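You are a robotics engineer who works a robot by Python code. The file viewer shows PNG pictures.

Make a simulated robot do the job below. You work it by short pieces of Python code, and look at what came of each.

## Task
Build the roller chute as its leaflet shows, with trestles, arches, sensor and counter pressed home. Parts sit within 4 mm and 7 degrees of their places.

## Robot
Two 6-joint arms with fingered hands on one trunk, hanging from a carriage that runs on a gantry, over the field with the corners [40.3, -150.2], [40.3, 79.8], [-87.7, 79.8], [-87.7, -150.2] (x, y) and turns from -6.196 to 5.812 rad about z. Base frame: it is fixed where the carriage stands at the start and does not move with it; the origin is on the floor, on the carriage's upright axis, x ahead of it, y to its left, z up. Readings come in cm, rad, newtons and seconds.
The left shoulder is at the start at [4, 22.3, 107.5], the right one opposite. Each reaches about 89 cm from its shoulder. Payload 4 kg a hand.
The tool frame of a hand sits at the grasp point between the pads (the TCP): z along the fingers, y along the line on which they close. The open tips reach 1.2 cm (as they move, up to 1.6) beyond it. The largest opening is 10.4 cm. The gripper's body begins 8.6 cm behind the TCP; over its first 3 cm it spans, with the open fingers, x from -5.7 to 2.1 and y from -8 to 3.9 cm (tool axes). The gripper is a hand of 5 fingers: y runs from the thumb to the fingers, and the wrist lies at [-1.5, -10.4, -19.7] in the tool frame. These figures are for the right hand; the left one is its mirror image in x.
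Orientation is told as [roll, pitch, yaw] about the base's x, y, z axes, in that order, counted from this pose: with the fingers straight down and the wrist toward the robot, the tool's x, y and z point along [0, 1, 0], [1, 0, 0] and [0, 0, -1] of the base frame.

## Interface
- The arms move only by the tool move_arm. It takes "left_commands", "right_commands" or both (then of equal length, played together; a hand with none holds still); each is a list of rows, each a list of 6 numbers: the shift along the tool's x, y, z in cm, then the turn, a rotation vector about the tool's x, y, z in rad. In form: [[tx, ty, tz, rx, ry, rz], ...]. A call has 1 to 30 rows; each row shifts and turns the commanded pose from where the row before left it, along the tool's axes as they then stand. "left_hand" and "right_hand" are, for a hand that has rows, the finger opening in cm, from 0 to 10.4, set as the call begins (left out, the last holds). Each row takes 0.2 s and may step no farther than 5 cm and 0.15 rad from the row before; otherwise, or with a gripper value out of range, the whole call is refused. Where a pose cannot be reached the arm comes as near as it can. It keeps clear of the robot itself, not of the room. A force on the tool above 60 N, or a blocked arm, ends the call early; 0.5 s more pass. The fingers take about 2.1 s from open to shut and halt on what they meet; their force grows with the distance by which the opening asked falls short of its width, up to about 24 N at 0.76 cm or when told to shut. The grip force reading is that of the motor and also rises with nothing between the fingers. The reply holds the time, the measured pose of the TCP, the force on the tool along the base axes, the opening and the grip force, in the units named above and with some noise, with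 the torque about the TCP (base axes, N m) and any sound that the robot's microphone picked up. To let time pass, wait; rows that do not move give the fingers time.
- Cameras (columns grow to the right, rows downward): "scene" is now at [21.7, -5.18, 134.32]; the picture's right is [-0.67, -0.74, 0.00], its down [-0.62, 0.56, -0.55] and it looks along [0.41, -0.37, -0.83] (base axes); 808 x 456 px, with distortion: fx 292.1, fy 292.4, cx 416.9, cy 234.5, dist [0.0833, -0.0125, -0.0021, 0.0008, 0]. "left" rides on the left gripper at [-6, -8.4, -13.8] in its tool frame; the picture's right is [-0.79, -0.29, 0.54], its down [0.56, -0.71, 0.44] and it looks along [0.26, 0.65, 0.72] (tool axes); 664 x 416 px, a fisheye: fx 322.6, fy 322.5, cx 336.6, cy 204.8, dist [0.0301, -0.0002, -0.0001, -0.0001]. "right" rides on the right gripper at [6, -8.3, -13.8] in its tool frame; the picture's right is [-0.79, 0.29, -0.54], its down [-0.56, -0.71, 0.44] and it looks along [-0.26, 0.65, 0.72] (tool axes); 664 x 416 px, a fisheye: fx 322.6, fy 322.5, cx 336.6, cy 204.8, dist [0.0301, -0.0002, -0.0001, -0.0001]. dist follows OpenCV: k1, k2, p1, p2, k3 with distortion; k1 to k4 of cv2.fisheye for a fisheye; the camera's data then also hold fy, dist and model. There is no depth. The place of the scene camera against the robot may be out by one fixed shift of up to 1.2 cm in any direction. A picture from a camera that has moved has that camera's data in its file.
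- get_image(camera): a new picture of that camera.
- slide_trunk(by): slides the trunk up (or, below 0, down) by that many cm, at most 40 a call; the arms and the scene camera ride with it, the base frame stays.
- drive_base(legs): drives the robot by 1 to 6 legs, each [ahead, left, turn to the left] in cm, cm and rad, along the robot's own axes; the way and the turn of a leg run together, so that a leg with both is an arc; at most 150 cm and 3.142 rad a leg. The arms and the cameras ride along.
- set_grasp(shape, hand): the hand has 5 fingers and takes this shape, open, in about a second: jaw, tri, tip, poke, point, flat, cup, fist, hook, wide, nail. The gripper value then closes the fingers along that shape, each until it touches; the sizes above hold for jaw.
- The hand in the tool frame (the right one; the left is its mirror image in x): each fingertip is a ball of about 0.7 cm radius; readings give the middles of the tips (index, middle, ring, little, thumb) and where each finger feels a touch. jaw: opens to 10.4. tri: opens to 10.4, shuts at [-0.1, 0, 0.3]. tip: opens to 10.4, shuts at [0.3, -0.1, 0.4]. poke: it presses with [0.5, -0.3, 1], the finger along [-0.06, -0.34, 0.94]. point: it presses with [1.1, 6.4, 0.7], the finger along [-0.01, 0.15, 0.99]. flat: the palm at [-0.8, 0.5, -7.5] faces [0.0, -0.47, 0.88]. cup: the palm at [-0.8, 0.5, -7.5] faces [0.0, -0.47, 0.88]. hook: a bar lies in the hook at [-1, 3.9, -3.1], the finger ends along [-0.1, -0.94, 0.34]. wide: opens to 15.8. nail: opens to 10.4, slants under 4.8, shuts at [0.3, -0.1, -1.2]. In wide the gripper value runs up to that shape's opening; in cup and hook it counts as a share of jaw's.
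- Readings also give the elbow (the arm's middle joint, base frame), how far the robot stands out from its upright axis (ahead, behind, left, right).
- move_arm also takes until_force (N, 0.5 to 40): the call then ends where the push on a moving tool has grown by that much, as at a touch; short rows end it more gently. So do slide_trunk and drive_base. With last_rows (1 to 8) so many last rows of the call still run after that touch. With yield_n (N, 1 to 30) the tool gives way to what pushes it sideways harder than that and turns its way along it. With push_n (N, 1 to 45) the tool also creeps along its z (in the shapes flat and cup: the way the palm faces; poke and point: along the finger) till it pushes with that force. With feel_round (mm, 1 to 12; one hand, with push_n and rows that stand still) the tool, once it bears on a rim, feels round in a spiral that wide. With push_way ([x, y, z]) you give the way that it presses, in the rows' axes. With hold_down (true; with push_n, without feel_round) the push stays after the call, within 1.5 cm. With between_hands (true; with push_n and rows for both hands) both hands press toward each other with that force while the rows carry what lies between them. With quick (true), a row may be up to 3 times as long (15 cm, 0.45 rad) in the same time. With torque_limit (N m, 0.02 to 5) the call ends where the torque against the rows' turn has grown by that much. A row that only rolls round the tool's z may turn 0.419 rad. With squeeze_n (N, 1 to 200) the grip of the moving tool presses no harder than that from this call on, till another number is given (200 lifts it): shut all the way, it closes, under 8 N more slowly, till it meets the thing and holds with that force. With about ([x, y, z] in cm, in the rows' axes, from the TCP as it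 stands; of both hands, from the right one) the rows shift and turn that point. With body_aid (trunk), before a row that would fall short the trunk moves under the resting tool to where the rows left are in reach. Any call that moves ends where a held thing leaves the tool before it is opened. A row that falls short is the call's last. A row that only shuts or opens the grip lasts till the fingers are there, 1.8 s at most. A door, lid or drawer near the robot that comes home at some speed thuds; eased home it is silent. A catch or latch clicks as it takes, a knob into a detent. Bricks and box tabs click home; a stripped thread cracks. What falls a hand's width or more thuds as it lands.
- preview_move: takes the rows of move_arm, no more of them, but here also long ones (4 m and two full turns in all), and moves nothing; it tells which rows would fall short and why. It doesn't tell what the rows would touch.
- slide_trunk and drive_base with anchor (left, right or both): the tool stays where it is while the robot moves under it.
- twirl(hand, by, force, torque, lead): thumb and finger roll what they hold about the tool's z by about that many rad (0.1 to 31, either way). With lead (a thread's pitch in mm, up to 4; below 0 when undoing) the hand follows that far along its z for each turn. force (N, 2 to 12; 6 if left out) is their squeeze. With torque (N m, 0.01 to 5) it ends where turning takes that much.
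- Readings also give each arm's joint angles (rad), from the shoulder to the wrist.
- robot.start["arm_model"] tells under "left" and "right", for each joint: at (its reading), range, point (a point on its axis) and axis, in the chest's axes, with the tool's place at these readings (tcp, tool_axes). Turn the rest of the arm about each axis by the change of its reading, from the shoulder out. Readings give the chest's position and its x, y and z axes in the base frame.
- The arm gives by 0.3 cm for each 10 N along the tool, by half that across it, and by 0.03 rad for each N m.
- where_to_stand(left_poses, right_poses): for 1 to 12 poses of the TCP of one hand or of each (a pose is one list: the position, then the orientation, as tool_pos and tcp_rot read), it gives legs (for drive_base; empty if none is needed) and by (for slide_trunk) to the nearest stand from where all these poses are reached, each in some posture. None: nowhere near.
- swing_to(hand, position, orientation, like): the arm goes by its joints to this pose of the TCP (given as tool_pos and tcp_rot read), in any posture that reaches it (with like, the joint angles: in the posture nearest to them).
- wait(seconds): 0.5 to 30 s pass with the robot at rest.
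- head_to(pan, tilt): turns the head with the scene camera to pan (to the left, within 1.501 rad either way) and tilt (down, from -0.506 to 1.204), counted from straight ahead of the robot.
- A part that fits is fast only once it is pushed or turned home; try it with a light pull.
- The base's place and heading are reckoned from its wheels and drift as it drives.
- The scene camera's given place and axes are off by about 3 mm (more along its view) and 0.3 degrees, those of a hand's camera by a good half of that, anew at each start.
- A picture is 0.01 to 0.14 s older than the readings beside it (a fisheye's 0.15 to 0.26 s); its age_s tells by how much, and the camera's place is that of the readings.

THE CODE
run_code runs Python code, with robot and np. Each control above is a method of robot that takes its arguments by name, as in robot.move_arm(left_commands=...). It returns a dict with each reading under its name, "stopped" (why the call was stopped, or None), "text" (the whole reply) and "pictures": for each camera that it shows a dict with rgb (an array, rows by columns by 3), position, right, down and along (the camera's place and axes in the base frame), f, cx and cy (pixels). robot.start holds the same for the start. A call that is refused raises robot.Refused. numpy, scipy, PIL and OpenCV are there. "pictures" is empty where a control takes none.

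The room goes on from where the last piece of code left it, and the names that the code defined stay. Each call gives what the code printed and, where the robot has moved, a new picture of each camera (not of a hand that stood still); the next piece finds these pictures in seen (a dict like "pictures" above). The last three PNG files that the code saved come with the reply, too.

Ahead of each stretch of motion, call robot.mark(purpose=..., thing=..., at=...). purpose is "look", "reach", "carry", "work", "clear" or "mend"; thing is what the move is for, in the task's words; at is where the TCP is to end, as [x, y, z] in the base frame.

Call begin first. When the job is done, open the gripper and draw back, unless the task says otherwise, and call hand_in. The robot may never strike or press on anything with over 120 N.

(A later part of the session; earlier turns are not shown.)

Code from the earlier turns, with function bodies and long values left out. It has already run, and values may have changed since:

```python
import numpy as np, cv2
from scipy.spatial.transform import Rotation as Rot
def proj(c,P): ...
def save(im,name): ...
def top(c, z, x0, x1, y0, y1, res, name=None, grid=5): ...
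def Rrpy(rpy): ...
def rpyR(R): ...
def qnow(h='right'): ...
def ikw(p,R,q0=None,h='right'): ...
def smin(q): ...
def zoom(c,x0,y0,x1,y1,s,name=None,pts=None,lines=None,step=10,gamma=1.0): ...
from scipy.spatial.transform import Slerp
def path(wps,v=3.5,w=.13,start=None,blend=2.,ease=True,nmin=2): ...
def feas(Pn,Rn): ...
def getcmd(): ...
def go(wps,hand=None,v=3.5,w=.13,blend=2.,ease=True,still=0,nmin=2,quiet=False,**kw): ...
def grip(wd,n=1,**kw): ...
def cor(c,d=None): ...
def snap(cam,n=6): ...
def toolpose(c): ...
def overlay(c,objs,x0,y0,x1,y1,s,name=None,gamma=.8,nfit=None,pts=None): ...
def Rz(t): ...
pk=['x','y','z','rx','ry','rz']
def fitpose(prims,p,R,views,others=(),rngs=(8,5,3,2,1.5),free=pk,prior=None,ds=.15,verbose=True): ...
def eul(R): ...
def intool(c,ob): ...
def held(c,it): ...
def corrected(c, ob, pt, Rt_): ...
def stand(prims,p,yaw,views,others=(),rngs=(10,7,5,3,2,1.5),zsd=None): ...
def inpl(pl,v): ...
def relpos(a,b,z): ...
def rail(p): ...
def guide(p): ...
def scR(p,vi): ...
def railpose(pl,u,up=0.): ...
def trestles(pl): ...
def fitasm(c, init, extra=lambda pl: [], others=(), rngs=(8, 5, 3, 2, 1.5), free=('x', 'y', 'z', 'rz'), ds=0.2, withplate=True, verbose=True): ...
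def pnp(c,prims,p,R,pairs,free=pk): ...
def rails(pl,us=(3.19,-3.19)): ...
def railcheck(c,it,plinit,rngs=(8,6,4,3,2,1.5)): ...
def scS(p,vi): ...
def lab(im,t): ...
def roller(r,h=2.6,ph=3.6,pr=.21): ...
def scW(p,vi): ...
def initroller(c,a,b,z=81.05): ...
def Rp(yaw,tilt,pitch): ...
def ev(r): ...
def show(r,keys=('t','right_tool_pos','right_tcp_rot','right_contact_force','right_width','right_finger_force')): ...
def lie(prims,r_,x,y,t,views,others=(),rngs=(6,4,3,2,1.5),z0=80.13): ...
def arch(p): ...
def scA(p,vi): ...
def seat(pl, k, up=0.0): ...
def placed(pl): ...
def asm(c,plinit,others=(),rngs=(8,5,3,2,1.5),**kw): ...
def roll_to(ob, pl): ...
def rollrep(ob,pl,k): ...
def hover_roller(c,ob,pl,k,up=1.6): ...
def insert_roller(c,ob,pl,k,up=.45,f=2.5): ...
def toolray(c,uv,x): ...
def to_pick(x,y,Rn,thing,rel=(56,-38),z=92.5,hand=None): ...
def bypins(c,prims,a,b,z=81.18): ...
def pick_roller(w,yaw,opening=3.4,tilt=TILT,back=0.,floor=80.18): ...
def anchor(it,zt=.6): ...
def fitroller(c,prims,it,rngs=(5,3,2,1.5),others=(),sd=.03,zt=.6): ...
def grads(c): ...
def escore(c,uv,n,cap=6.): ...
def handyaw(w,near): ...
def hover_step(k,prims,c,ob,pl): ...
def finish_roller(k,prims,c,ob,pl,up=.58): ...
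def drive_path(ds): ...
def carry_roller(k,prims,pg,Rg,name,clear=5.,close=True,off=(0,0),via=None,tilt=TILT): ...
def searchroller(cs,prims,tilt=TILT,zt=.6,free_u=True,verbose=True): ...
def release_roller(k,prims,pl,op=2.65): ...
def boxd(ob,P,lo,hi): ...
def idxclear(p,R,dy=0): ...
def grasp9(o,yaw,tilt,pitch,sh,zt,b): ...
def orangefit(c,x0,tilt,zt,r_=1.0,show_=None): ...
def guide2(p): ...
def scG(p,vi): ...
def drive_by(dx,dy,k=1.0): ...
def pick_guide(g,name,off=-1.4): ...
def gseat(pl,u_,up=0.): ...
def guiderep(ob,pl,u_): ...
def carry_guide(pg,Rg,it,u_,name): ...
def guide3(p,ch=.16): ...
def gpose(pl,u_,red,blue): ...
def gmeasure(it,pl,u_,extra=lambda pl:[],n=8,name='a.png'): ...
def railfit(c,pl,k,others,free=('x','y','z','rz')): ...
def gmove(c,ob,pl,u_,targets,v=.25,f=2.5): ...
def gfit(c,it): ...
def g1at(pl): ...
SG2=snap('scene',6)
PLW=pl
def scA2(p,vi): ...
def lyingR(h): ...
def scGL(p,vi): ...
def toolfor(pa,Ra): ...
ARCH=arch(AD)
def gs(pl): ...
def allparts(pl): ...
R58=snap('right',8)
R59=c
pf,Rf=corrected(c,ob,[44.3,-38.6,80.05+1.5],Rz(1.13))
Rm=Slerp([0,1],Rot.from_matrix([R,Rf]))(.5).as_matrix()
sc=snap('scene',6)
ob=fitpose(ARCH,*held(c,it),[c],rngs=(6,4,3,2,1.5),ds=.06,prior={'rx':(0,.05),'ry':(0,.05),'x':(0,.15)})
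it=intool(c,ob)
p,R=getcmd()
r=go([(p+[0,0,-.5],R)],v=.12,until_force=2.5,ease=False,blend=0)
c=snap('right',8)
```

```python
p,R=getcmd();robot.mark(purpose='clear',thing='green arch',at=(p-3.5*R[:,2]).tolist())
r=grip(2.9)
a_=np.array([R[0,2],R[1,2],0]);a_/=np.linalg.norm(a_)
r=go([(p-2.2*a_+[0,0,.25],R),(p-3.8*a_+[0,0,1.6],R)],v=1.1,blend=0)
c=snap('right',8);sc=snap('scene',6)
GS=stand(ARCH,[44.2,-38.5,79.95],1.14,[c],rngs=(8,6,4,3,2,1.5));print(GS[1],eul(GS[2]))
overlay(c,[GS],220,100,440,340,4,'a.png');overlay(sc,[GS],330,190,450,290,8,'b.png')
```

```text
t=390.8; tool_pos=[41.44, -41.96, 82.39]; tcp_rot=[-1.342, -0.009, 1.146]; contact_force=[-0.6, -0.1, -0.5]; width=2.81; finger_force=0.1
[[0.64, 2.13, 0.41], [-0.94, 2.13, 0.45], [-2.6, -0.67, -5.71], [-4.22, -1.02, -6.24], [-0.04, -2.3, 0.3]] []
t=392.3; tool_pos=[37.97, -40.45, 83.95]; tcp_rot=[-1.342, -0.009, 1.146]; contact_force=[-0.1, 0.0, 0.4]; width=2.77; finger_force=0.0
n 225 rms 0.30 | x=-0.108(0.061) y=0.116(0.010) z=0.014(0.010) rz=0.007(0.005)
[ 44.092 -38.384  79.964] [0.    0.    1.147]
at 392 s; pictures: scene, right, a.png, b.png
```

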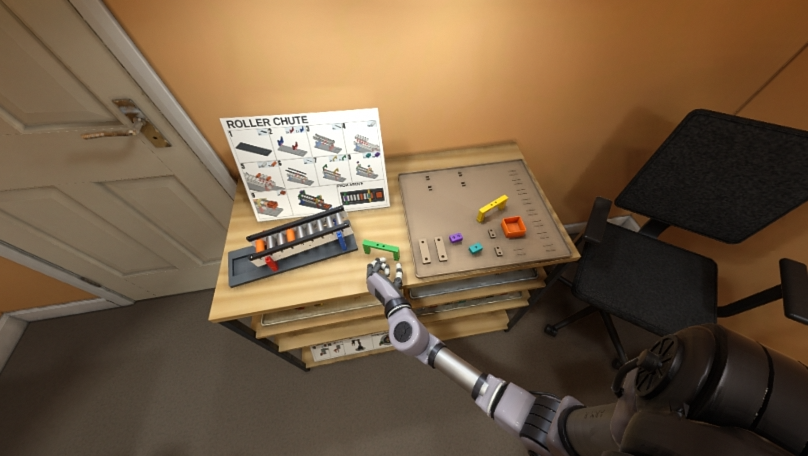

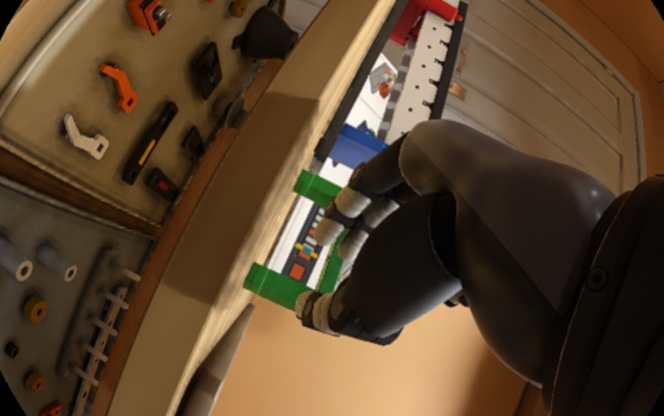

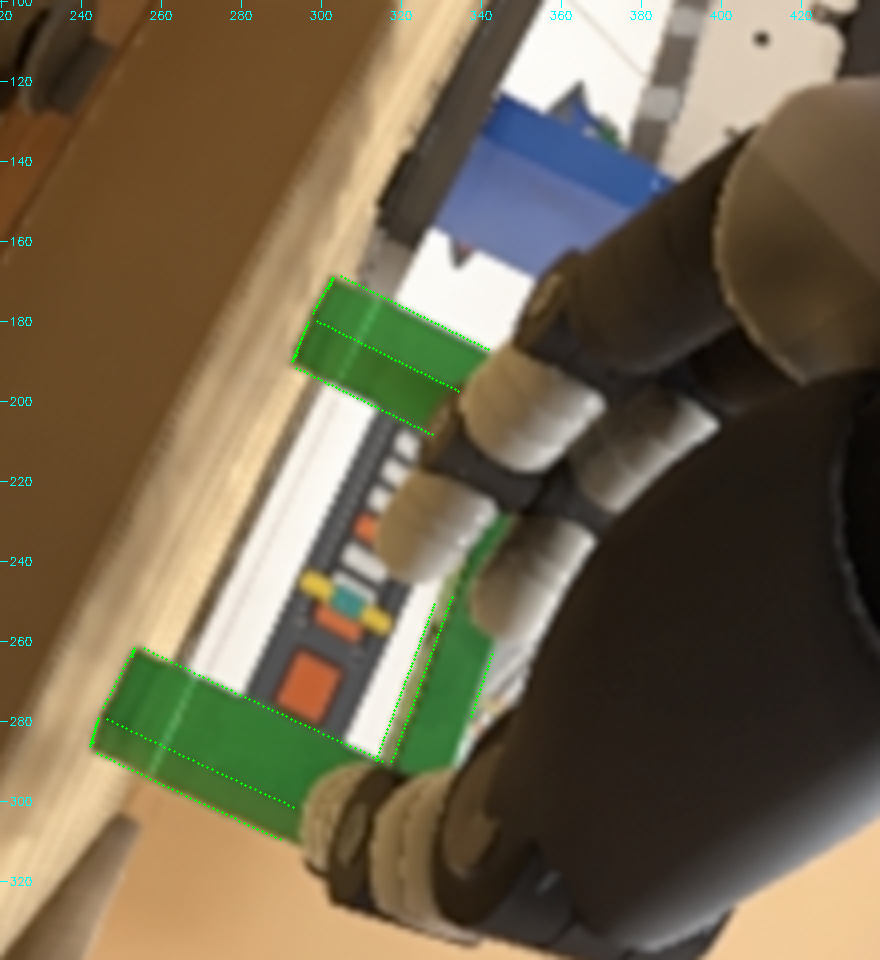

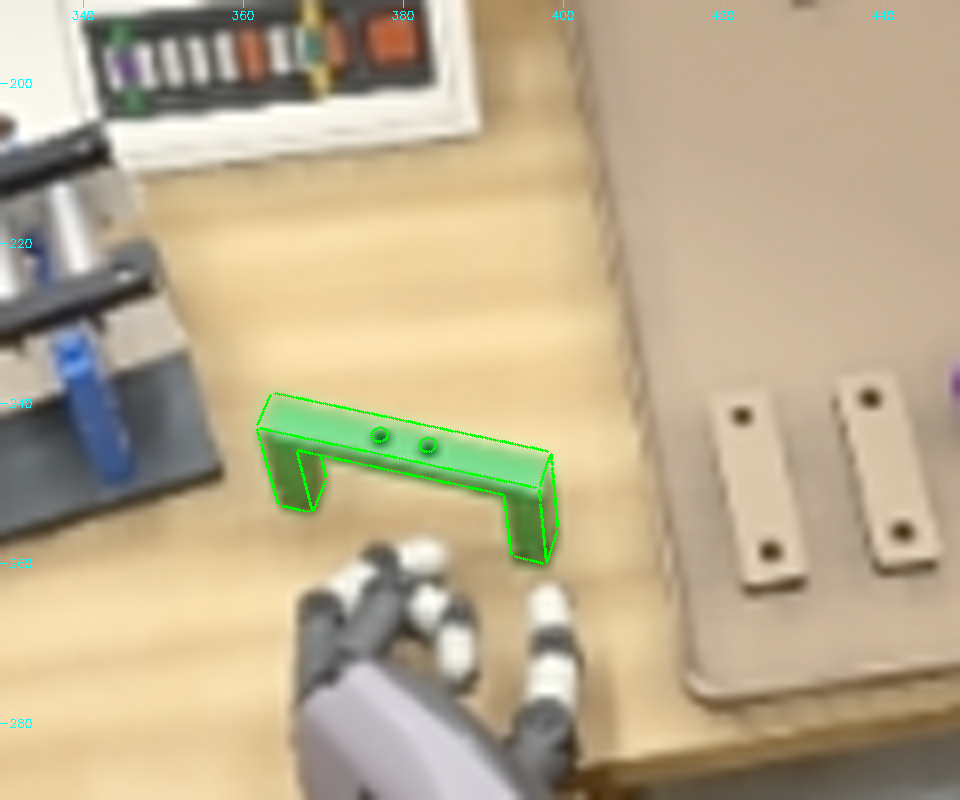

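```python
HS=[((.7,2.2,.39),.8),((.88,3.27,-.55),.85),((1.03,4.0,-3),1.),((1.1,3,-7.4),1.3),((-1,2.2,.35),.8),((-1,3.6,-.5),.9),((-1,4.3,-3),1.),((-1,3,-7.6),1.3),((-2.8,2.8,-4),1.),((-2.7,.4,-3.9),.9),((-4.5,2,-4.8),1.),((-4.3,0,-4.6),.9),((-4.8,1.5,-8.5),1.3),
    ((0,-2.3,.3),.95),((.2,-3.6,-1.5),1.1),((.3,-4.6,-4.2),1.4),((0,-5,-8),2.4),((-3,-3,-10),3.),((-1.5,-7,-14),3.5),((6,-8.3,-13.8),2.5),((-1.5,-10.4,-19.7),5.)]
def partd(ob,P):
    q=(P-ob[1])@ob[2];d=np.full(len(P),99.)
    for pr in ob[0]:
        if pr[0]=='box':
            if np.ndim(pr[1])==1 and np.ndim(pr[2])==1 and len(pr)==3: 
                lo,hi=np.minimum(pr[1],pr[2]),np.maximum(pr[1],pr[2]);d=np.minimum(d,np.linalg.norm(q-np.clip(q,lo,hi),axis=1))
        elif pr[0]=='cyl':
            e=q-pr[1];ax=pr[2];h=np.abs(e[:,ax])-pr[4];e=np.delete(e,ax,1);rr=np.linalg.norm(e,axis=1)-pr[3];d=np.minimum(d,np.hypot(np.maximum(h,0),np.maximum(rr,0)))
    return d
print(ARCH[0])
def handclear(Pn,Rn,objs,skip=()):
    C=np.array([h[0] for h in HS]);rad=np.array([h[1] for h in HS]);out=[]
    for p,R in zip(Pn,Rn):
        P=C@R.T+p;out.append(min((partd(o,P)-rad).min() for o in objs))
    return np.round(out,1)
Ra=Rrpy([0,-.07,eul(GS[2])[2]-np.pi/2]);p,R=getcmd();sl=Slerp([0,1],Rot.from_matrix([R,Ra]))
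pa=GS[1]+[0,0,9.3]
W=[(np.array([38.3,-40.3,88.5]),sl(.28).as_matrix()),(np.array([41.3,-39.4,90.6]),sl(.66).as_matrix()),(pa,Ra)]
rows,Pn,Rn=path(W,v=1.8,w=.135,start=getcmd());print(len(rows),feas(Pn,Rn));print(handclear(Pn,Rn,[GS]),handclear(Pn,Rn,allparts(PLW)))
q=qnow()
for a,b in zip(Pn,Rn): q,e,m=ikw(a,b,q);print(np.round(q,2),'%.2f %.1f'%(m,smin(q[None])[0]))
```

```text
('box', array([[-5.26,  5.26],
       [-0.78,  0.78],
       [ 4.48,  5.48]]))
16 (np.float64(0.2055523577276325), np.float64(0.0006327268635150887))
[94. 94. 94. 94. 94. 94. 94. 94. 94. 94. 94. 94. 94. 94. 94. 94.] [11.5 11.1 10.8 10.6 10.2  9.6  9.   8.6  8.3  8.2  8.1  8.   8.   8.1  8.1  8.1]
[-0.09 -0.05  1.37 -1.78 -0.52  0.48] 0.35 6.5
[-0.07 -0.09  1.4  -1.68 -0.59  0.45] 0.31 6.9
[-0.05 -0.13  1.43 -1.59 -0.65  0.43] 0.27 7.4
[-0.02 -0.16  1.45 -1.51 -0.72  0.42] 0.24 8.0
[ 0.01 -0.18  1.47 -1.45 -0.79  0.44] 0.22 8.7
[ 0.06 -0.19  1.47 -1.38 -0.87  0.47] 0.21 9.3
[ 0.1  -0.2   1.46 -1.32 -0.94  0.51] 0.21 10.0
[ 0.15 -0.19  1.46 -1.25 -1.02  0.55] 0.21 10.7
[ 0.19 -0.19  1.45 -1.19 -1.1   0.61] 0.21 11.3
[ 0.24 -0.18  1.44 -1.12 -1.17  0.66] 0.22 11.9
[ 0.28 -0.16  1.43 -1.05 -1.24  0.74] 0.24 12.4
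[ 0.31 -0.14  1.41 -0.98 -1.3   0.82] 0.26 12.8
[ 0.35 -0.12  1.4  -0.9  -1.36  0.9 ] 0.28 13.1
[ 0.38 -0.1   1.38 -0.82 -1.4   0.99] 0.30 13.4
[ 0.4  -0.07  1.37 -0.74 -1.45  1.08] 0.33 13.5
[ 0.41 -0.06  1.36 -0.7  -1.46  1.11] 0.34 13.6
at 392 s; pictures: none, as the robot has not moved
```

```python
def partd(ob,P):
    q=(P-ob[1])@ob[2];d=np.full(len(P),99.)
    for pr in ob[0]:
        if pr[0]=='box': d=np.minimum(d,np.linalg.norm(q-np.clip(q,pr[1].min(1),pr[1].max(1)),axis=1))
        elif pr[0]=='cyl':
            e=q-pr[1];ax=pr[2];h=np.abs(e[:,ax])-pr[4];e=np.delete(e,ax,1);rr=np.linalg.norm(e,axis=1)-pr[3];d=np.minimum(d,np.hypot(np.maximum(h,0),np.maximum(rr,0)))
    return d
c1_,c2_=handclear(Pn,Rn,[GS]),handclear(Pn,Rn,allparts(PLW));print(c1_,c2_);assert c1_.min()>1.2 and c2_.min()>2
robot.mark(purpose='reach',thing='green arch',at=(GS[1]+[0,0,5.4]).tolist())
r=go(W,v=1.8,w=.135,still=1)
R61=snap('right',8)
GS=stand(ARCH,GS[1],eul(GS[2])[2],[R61],rngs=(8,6,4,3,2,1.5));print(GS[1],eul(GS[2]),intool(R61,GS)[0])
overlay(R61,[GS],160,180,440,400,4,'a.png')
```

```text
[2.4 2.4 2.5 2.8 3.1 3.2 3.4 3.6 3.9 4.2 4.  3.7 3.4 3.1 2.8 2.7] [ 9.5  9.7 10.1 10.   9.7  9.1  8.4  7.9  7.6  7.5  7.4  7.2  7.2  7.3  7.4  7.4]
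t=396.0; tool_pos=[43.84, -38.51, 89.11]; tcp_rot=[0.003, -0.071, -0.42]; contact_force=[0.2, 0.0, 0.3]; width=2.77; finger_force=0.1
n 278 rms 0.32 | x=-0.038(0.021) y=0.044(0.018) z=-0.170(0.053) rz=-0.007(0.003)
[ 44.054 -38.34   79.794] [0.   0.   1.14] [-0.144 -0.562  9.369]
at 396 s; pictures: scene, right, a.png
```

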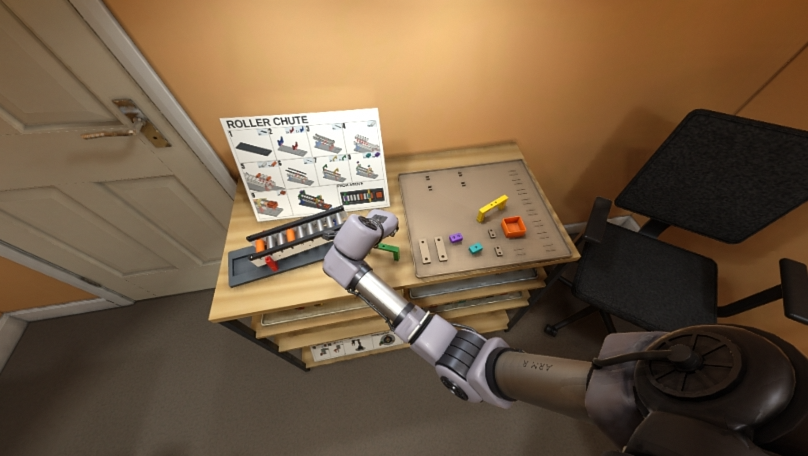

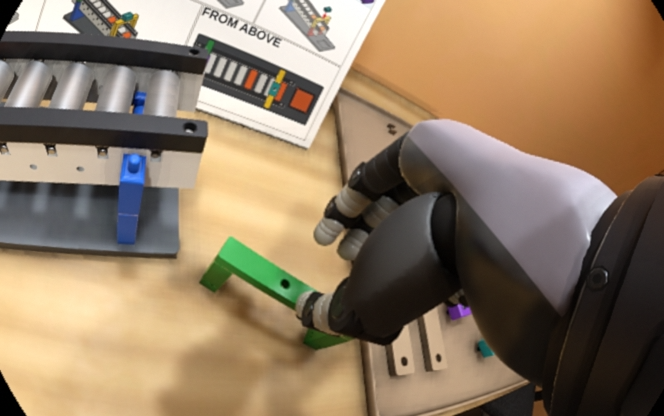

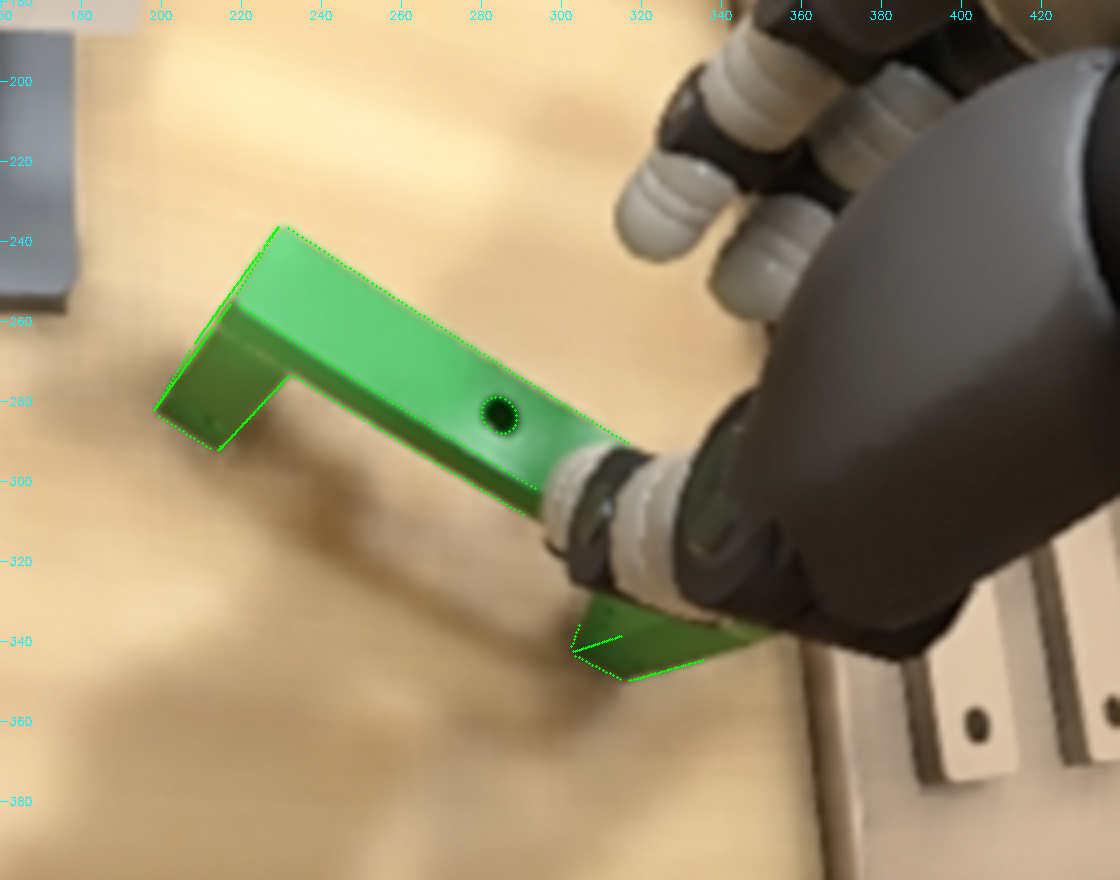

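```python
def pick_arch(A,c,dz=.1):
    Ra=Rrpy([0,-.07,handyaw(A,rpyR(getcmd()[1])[2])]);F=Rrpy([0,0,rpyR(Ra)[2]])
    pg=A[1]+F@[.05,.05,0]+[0,0,5.48+dz]+(getcmd()[0]-toolpose(c)[0])*[.5,.5,1]
    r=go([(pg+[0,0,1.2],Ra),(pg,Ra)],v=1.,until_force=4,blend=0);print(r.get('right_touch'))
    c=snap('right',6);A=stand(A[0],A[1],eul(A[2])[2],[c],rngs=(6,4,3,2,1.5));print('top in tool',intool(c,(0,inpl(A,[0,0,5.48]),A[2]))[0])
    return c,A
c,GS=pick_arch(GS,R61,dz=.05)
overlay(c,[GS],180,160,440,380,4,'a.png')
```

```text
t=397.9; tool_pos=[43.99, -38.54, 85.27]; tcp_rot=[0.003, -0.074, -0.429]; contact_force=[-0.7, 0.1, 0.4]; width=2.77; finger_force=0.1
None
n 235 rms 0.38 | x=0.036(0.033) y=-0.113(0.024) z=-0.033(0.055) rz=-0.002(0.004)
top in tool [-0.159 -0.011  0.209]
at 398 s; pictures: scene, right, a.png
```

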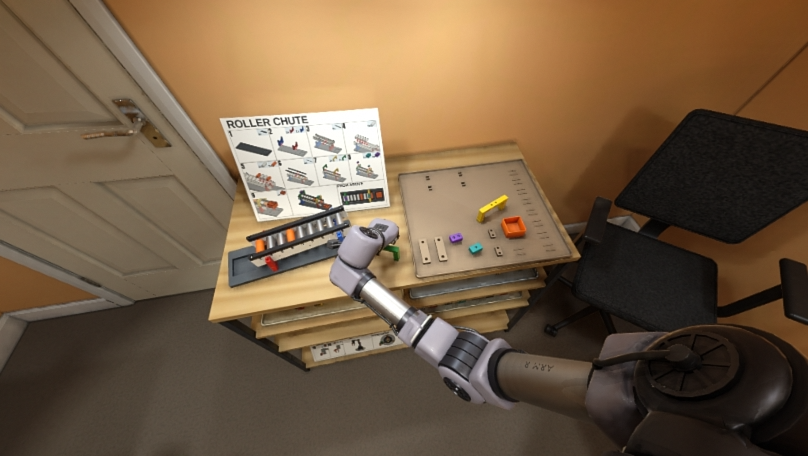

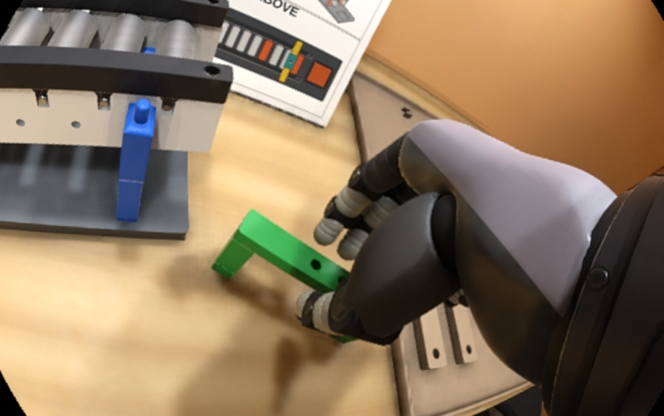

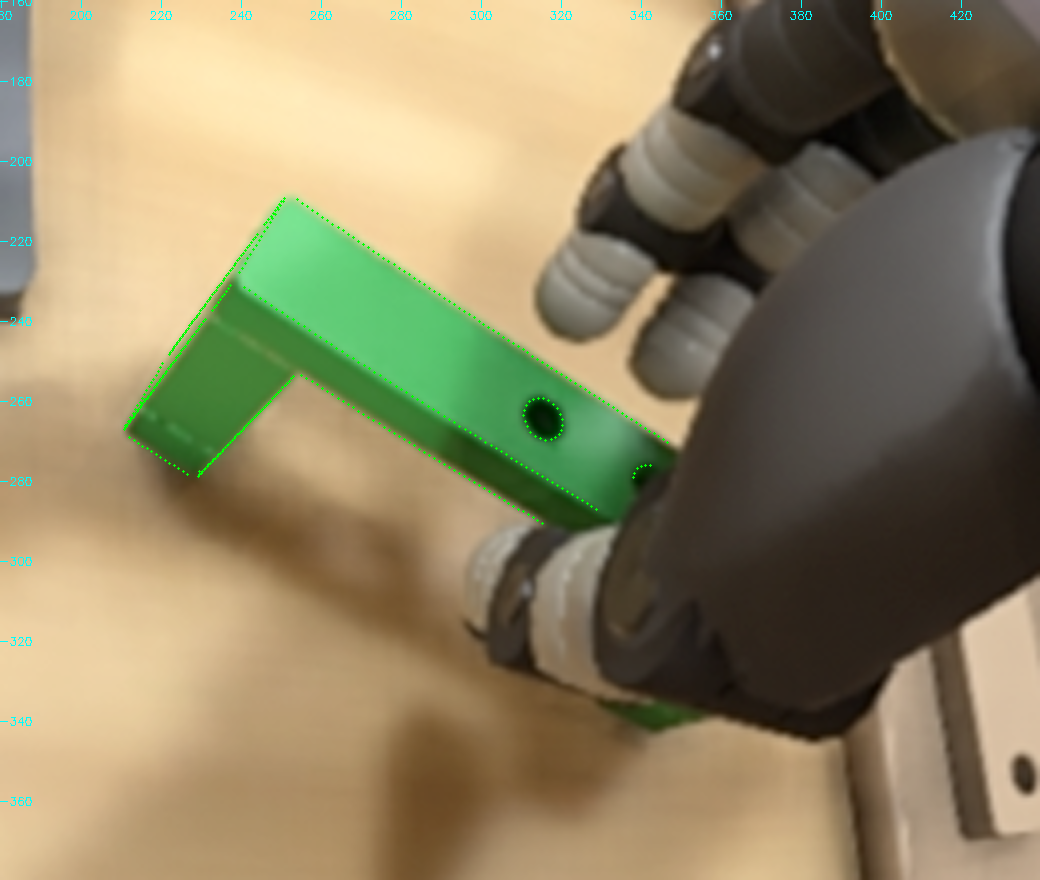

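```python
p,R=getcmd();r=go([(p+[0,0,-.2],R)],hand=2.2,nmin=1,ease=False,quiet=True)
r=grip(0,squeeze_n=200);t=r.get('right_touch');assert t and t[0] and t[1] and t[4]
c=snap('right',6);ob=fitpose(ARCH,GS[1],GS[2],[c],rngs=(8,6,4,3,2,1.5),ds=.08,prior={'z':(0,.1),'rx':(0,.03),'ry':(0,.03)});it=intool(c,ob);print(ob[1],eul(ob[2]),it[0])
overlay(c,[ob],180,160,440,380,4,'a.png')
```

```text
t=400.2; tool_pos=[44.08, -38.46, 85.2]; tcp_rot=[0.003, -0.072, -0.43]; contact_force=[0.3, 0.8, -0.1]; width=0.83; finger_force=24.1
[[0.59, 1.18, 0.37], [-1.05, 1.05, 0.42], [-2.53, -0.68, -5.96], [-4.2, -0.93, -6.61], [-0.04, -1.36, 0.34]] [('right_touch', [[0.69, 0.71, 0.39], [-1.06, 0.71, 0.43], None, None, [-0.11, -0.88, 0.32]])]
n 487 rms 0.33 | x=0.067(0.014) y=-0.276(0.014) z=0.210(0.032) rx=-0.020(0.003) ry=-0.002(0.004) rz=-0.030(0.003)
[ 44.157 -38.729  79.971] [-0.01   0.017  1.108] [-0.256 -0.191  5.265]
at 400 s; pictures: scene, right, a.png
```

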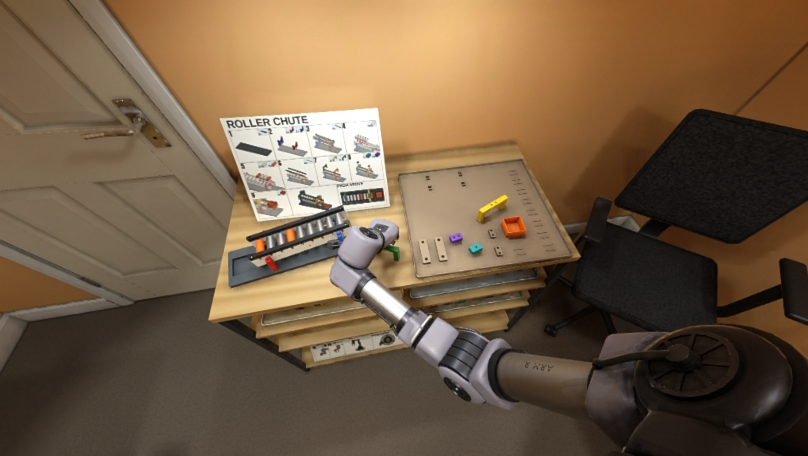

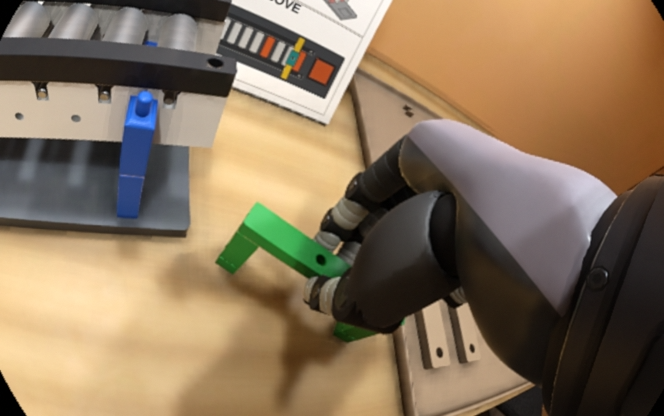

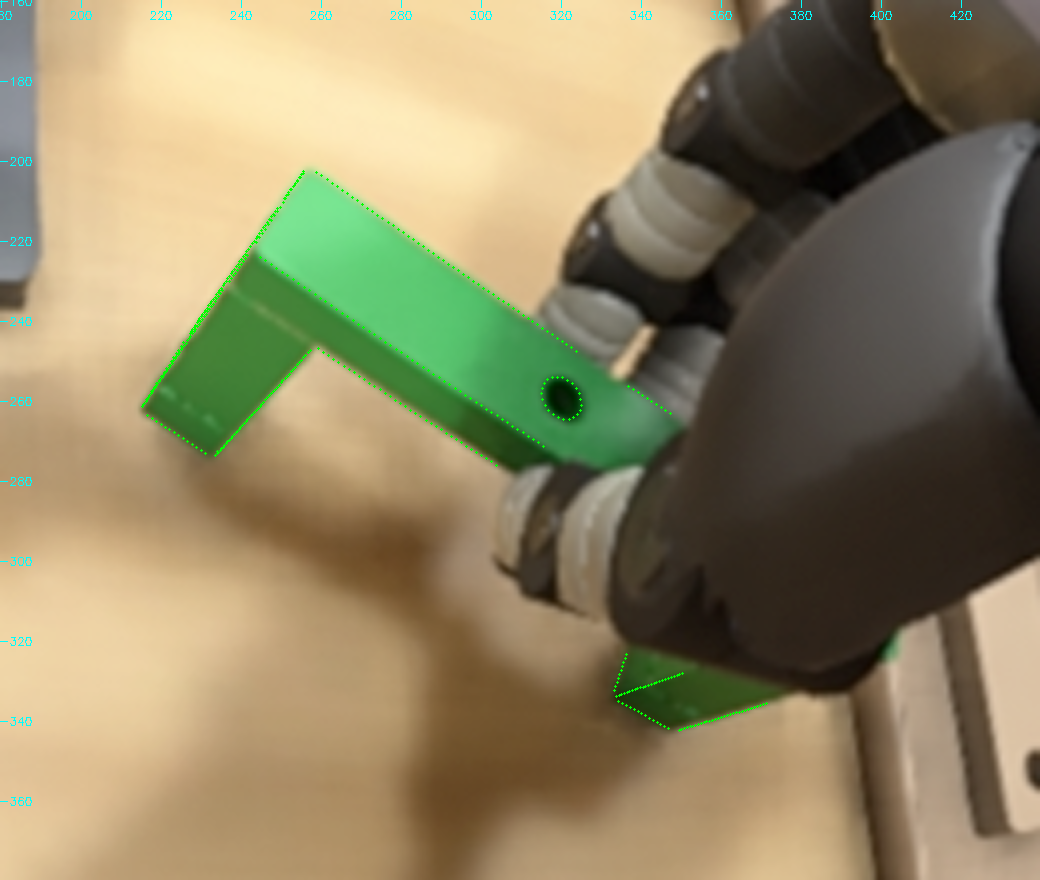

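```python
def aseat(pl,which,up=0.): return inpl(pl,[0,[0,19.5][which],[7.57,5.56][which]+up]),pl[2]
ARCHF=ARCH
def flipto(ob,pl):
    return ob if ob[2][:,0]@pl[2][:,0]>0 else (ob[0],ob[1],ob[2]@Rz(np.pi))
def archrep(ob,pl,which):
    s,Rs=aseat(pl,which);o=flipto(ob,pl);e=[Rs.T@(inpl(o,[k*4.61,0,0])-s)-[k*4.61,0,0] for k in (-1,1)]
    print('  near foot',e[0],' far foot',e[1],' lean %.3f'%eul(Rs.T@o[2])[0]);return e
def asm2(c,pl,others=(),rngs=(8,5,3,2,1.5),**kw):
    return fitasm(c,pl,extra=lambda q:rails(q)+gs(q),others=list(others)+placed(pl),rngs=rngs,**kw)
s,Rs=aseat(PLW,0);Rc=Rs@Rz(np.pi)@it[1].T;print(rpyR(Rc));tgt=s-Rc@it[0]
robot.mark(purpose='carry',thing='green arch',at=tgt.tolist())
pg,Rg=getcmd();ph=relpos(56,-38,97.5);Rm=Slerp([0,1],Rot.from_matrix([Rg,Rc]))(.12).as_matrix()
W=[(pg+[0,0,2],Rg),(pg+[0,0,6],Rm),(ph,Rc)]
rows,Pn,Rn=path(W,v=2.2,w=.14,start=getcmd());print(len(rows),feas(Pn,Rn),handclear(Pn,Rn,allparts(PLW)).min())
r=go(W,v=2.2,w=.14);t=r.get('right_touch');print(t);assert t and t[4]
r=drive_by(*(tgt[:2]-ph[:2]))
c=snap('right',8);R62=c
ob=fitpose(ARCH,*held(c,it),[c],rngs=(8,6,4,3,2,1.5),ds=.08);it=intool(c,ob);print(it[0],eul(ob[2]))
pl=asm2(c,PLW,[ob],rngs=(10,7,5,3,2,1.5));print(pl[1],eul(pl[2])[2]);archrep(ob,pl,0)
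overlay(c,[ob]+allparts(pl),150,100,450,416,4,'a.png')
```

```text
[ 0.021 -0.061  1.776]
18 (np.float64(0.3272026782861317), np.float64(0.002965195817502569)) 6.6
t=404.1; tool_pos=[45.31, -41.78, 97.37]; tcp_rot=[0.013, -0.07, 1.781]; contact_force=[-0.3, 0.7, -0.2]; width=0.73; finger_force=23.7
[[0.69, 0.84, 0.43], [-0.89, 0.69, 0.41], None, None, [0.0, -0.76, 0.27]]
t=405.4; tool_pos=[51.96, -26.83, 97.52]; tcp_rot=[0.015, -0.069, 1.777]; contact_force=[-0.3, -0.2, -0.8]; width=0.73; finger_force=23.8
n 505 rms 0.41 | x=-0.093(0.009) y=-0.033(0.018) z=-0.035(0.030) rx=-0.006(0.004) ry=0.018(0.003) rz=-0.033(0.003)
[-0.159 -0.207  5.3  ] [-0.003 -0.012 -3.002]
n 1481 rms 0.34 | x=0.220(0.004) y=1.002(0.010) z=0.108(0.020) rz=0.002(0.000)
[ 52.311 -25.789  81.255] 0.17529262085086922
  near foot [-0.263 -0.573  3.462]  far foot [-0.269 -0.903  3.35 ]  lean 0.003
at 405 s; pictures: scene, right, left, a.png
```

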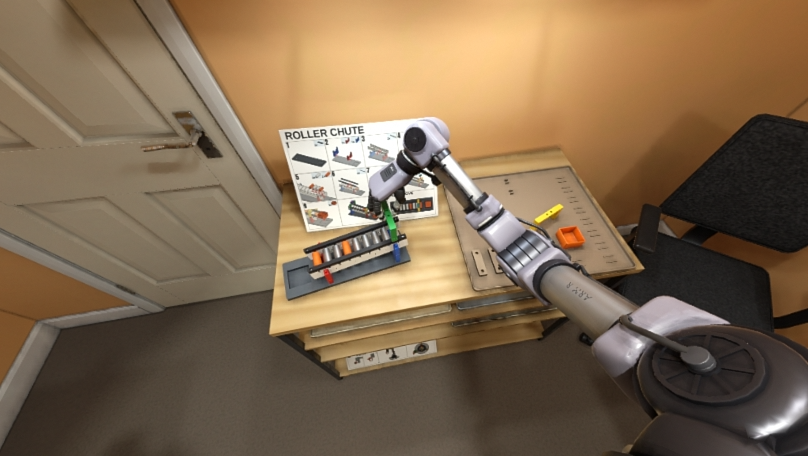

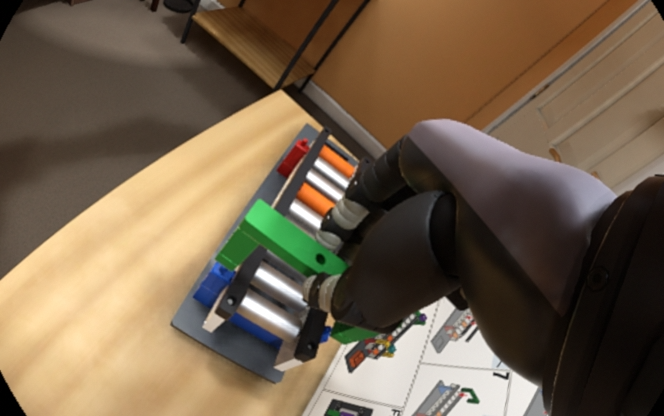

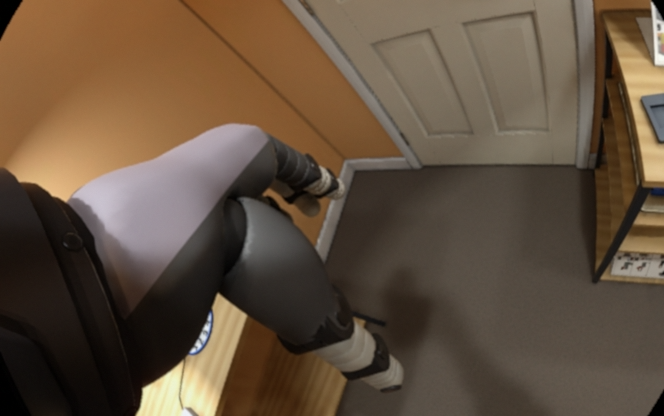

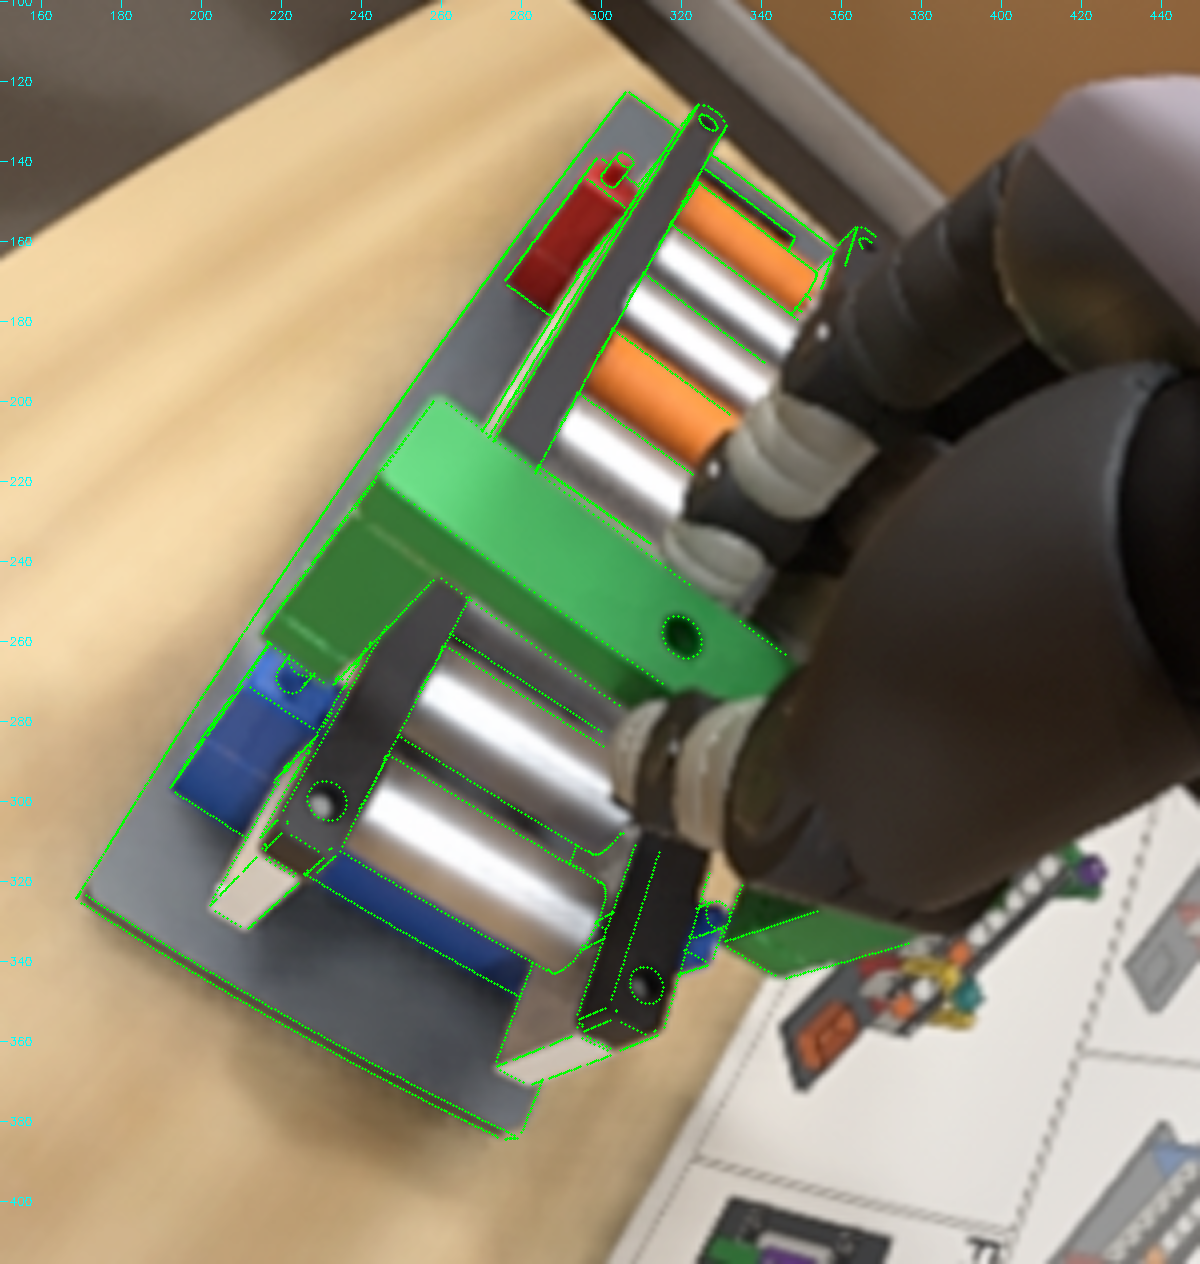

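```python
for nm,k in (('R58',R58),('R59',R59),('R61',R61)):
    q=asm2(k,PLW,rngs=(14,10,7,5,3,2,1.5),verbose=False);print(nm,q[1],eul(q[2])[2])
sc=snap('scene',6)
for nm,k in (('SG2',SG2),('now',sc)):
    print(nm)
    save(top(cor(k),80.1,28,70,-60,12,14,None,grid=5),'a.png' if nm=='SG2' else 'b.png')
```

```text
R58 [ 51.902 -26.699  81.161] 0.17434284954186946
R59 [ 51.652 -26.777  81.139] 0.17697272506106596
R61 [ 51.991 -26.777  81.086] 0.17606858034416606
SG2
now
at 405 s; pictures: a.png, b.png
```

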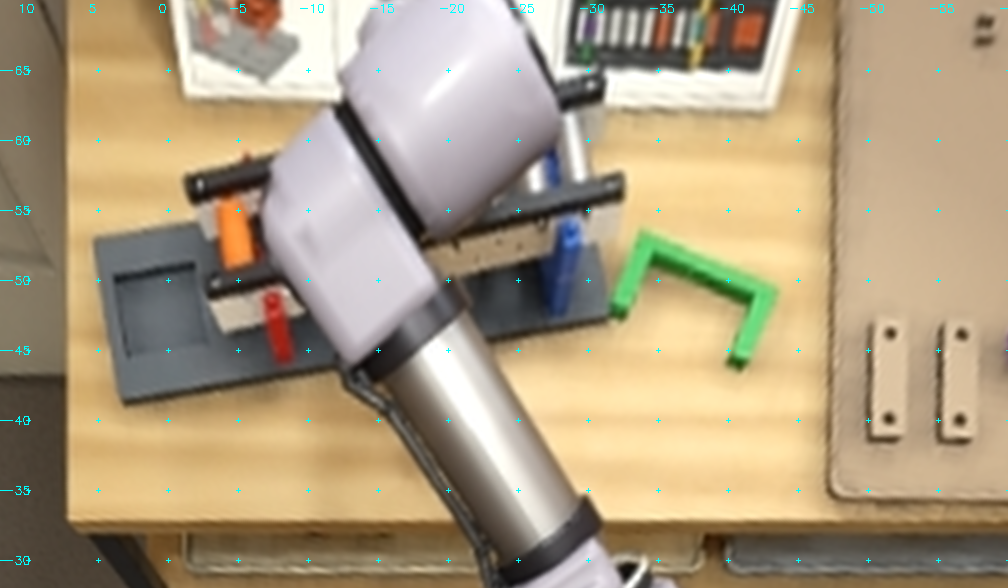

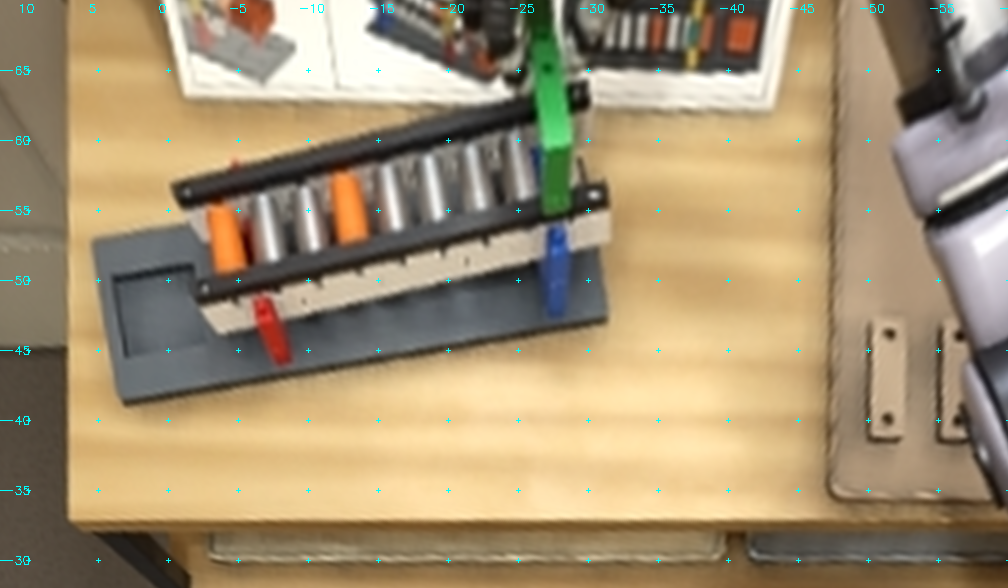

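```python
print(toolpose(R62)[0],rpyR(toolpose(R62)[1]))
c=snap('right',8);print(toolpose(c)[0],rpyR(toolpose(c)[1]))
ob=fitpose(ARCH,*held(c,it),[c],rngs=(4,3,2,1.5),ds=.08);print(intool(c,ob)[0])
pl=asm2(c,pl,[ob],rngs=(10,7,5,3,2,1.5));print(pl[1],eul(pl[2]));archrep(ob,pl,0)
pl6=asm2(c,pl,[ob],rngs=(4,3,2,1.5),free=pk);print(pl6[1],eul(pl6[2]));archrep(ob,pl6,0)
overlay(sc,[ob],360,180,430,270,10,'a.png')
print(np.abs(c['rgb'].astype(float)-R62['rgb']).mean())
```

```text
[ 52.127 -26.721  97.535] [ 0.014 -0.066  1.776]
[ 52.127 -26.721  97.535] [ 0.014 -0.066  1.776]
n 505 rms 0.41 | x=-0.000(0.009) y=-0.000(0.018) z=0.002(0.031) rx=0.000(0.004) ry=0.000(0.003) rz=-0.000(0.003)
[-0.159 -0.206  5.299]
n 1520 rms 0.33 | x=-0.001(0.004) y=-0.001(0.009) z=-0.003(0.020) rz=-0.000(0.000)
[ 52.31  -25.79   81.252] [0.    0.    0.175]
  near foot [-0.262 -0.571  3.467]  far foot [-0.268 -0.902  3.356]  lean 0.003
n 1522 rms 0.33 | x=0.002(0.004) y=0.015(0.010) z=-0.049(0.023) rx=0.001(0.001) ry=0.004(0.001) rz=-0.000(0.000)
[ 52.3   -25.773  81.187] [0.002 0.004 0.175]
  near foot [-0.295 -0.573  3.515]  far foot [-0.302 -0.904  3.438]  lean 0.001
0.6715419369786839
at 405 s; pictures: a.png
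```

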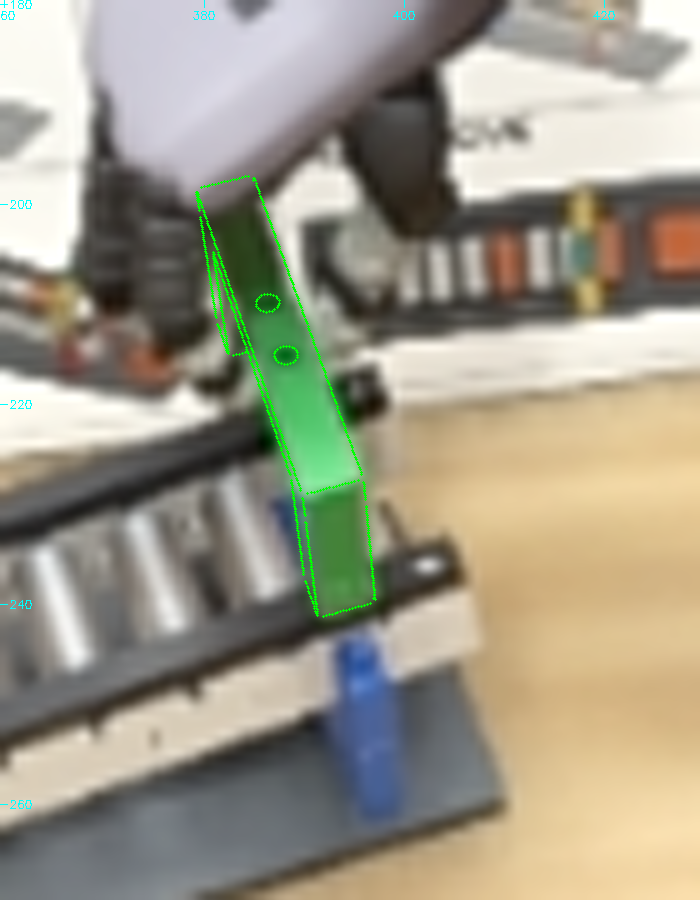

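```python
PLW=(PLW[0],np.array([52.0,-26.8,81.13]),Rz(.1755));archrep(ob,PLW,0)
def apose(ob,pl,which,near,far):
    # near=(u,y,z) of the near foot, far=(y,z) of the far foot, from their seats
    s,Rs=aseat(pl,which);A=np.array(near,float)+[-4.61,0,0];Bq=np.array([4.61+near[0],far[0],far[1]])
    ex=(Bq-A)/np.linalg.norm(Bq-A);ey=np.cross([0,0,1.],ex);ey/=np.linalg.norm(ey);R=Rs@np.c_[ex,ey,np.cross(ex,ey)]
    if ob[2][:,0]@pl[2][:,0]<0: R=R@Rz(np.pi)
    return s+Rs@(A+4.61*ex),R
def ameasure(it,pl,which,others=lambda pl:[],name='a.png',prims=None):
    c=snap('right',8)
    ob=fitpose(prims or ARCH,*held(c,it),[c],allparts(pl)+others(pl),rngs=(4,3,2,1.5),ds=.06);it=intool(c,ob)
    pl=asm2(c,pl,[ob]+others(pl),rngs=(8,6,4,3,2,1.5));print(it[0],pl[1],eul(pl[2])[2]);e=archrep(ob,pl,which)
    s,Rs=aseat(pl,which);ims=[]
    for k in (-1,1):
        uv=proj(cor(c),s+Rs@[4.61*k,0,1.2])[0].astype(int);x0=int(np.clip(uv[0]-35,0,594));y0=int(np.clip(uv[1]-35,0,346))
        ims.append(overlay(c,[ob]+trestles(pl)+gs(pl)+rails(pl)+placed(pl),x0,y0,x0+70,y0+70,10,None,gamma=.7,nfit=5))
    save(np.hstack(ims),name);return c,ob,pl,it
p,R=corrected(c,ob,*apose(ob,PLW,0,(0,0,2.2),(0,2.25)))
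r=go([(p,R)],v=.8,w=.04,still=2,until_force=3)
c,ob,pl,it=ameasure(it,PLW,0)
```

```text
near foot [0.22  0.37  3.589]  far foot [0.214 0.037 3.477]  lean 0.003
t=406.6; tool_pos=[51.72, -27.26, 96.2]; tcp_rot=[-0.002, -0.06, 1.814]; contact_force=[-0.3, -0.2, 0.2]; width=0.77; finger_force=24.3
n 655 rms 0.39 | x=0.059(0.008) y=0.008(0.017) z=0.008(0.030) rx=-0.004(0.004) ry=-0.005(0.002) rz=0.027(0.002)
n 1438 rms 0.34 | x=-0.031(0.004) y=0.160(0.009) z=0.064(0.020) rz=0.000(0.000)
[-0.218 -0.212  5.292] [ 51.97  -26.64   81.194] 0.17552919640104797
  near foot [ 0.007 -0.542  2.006]  far foot [ 0.003 -0.292  2.083]  lean -0.008
at 407 s; pictures: scene, right, a.png
```

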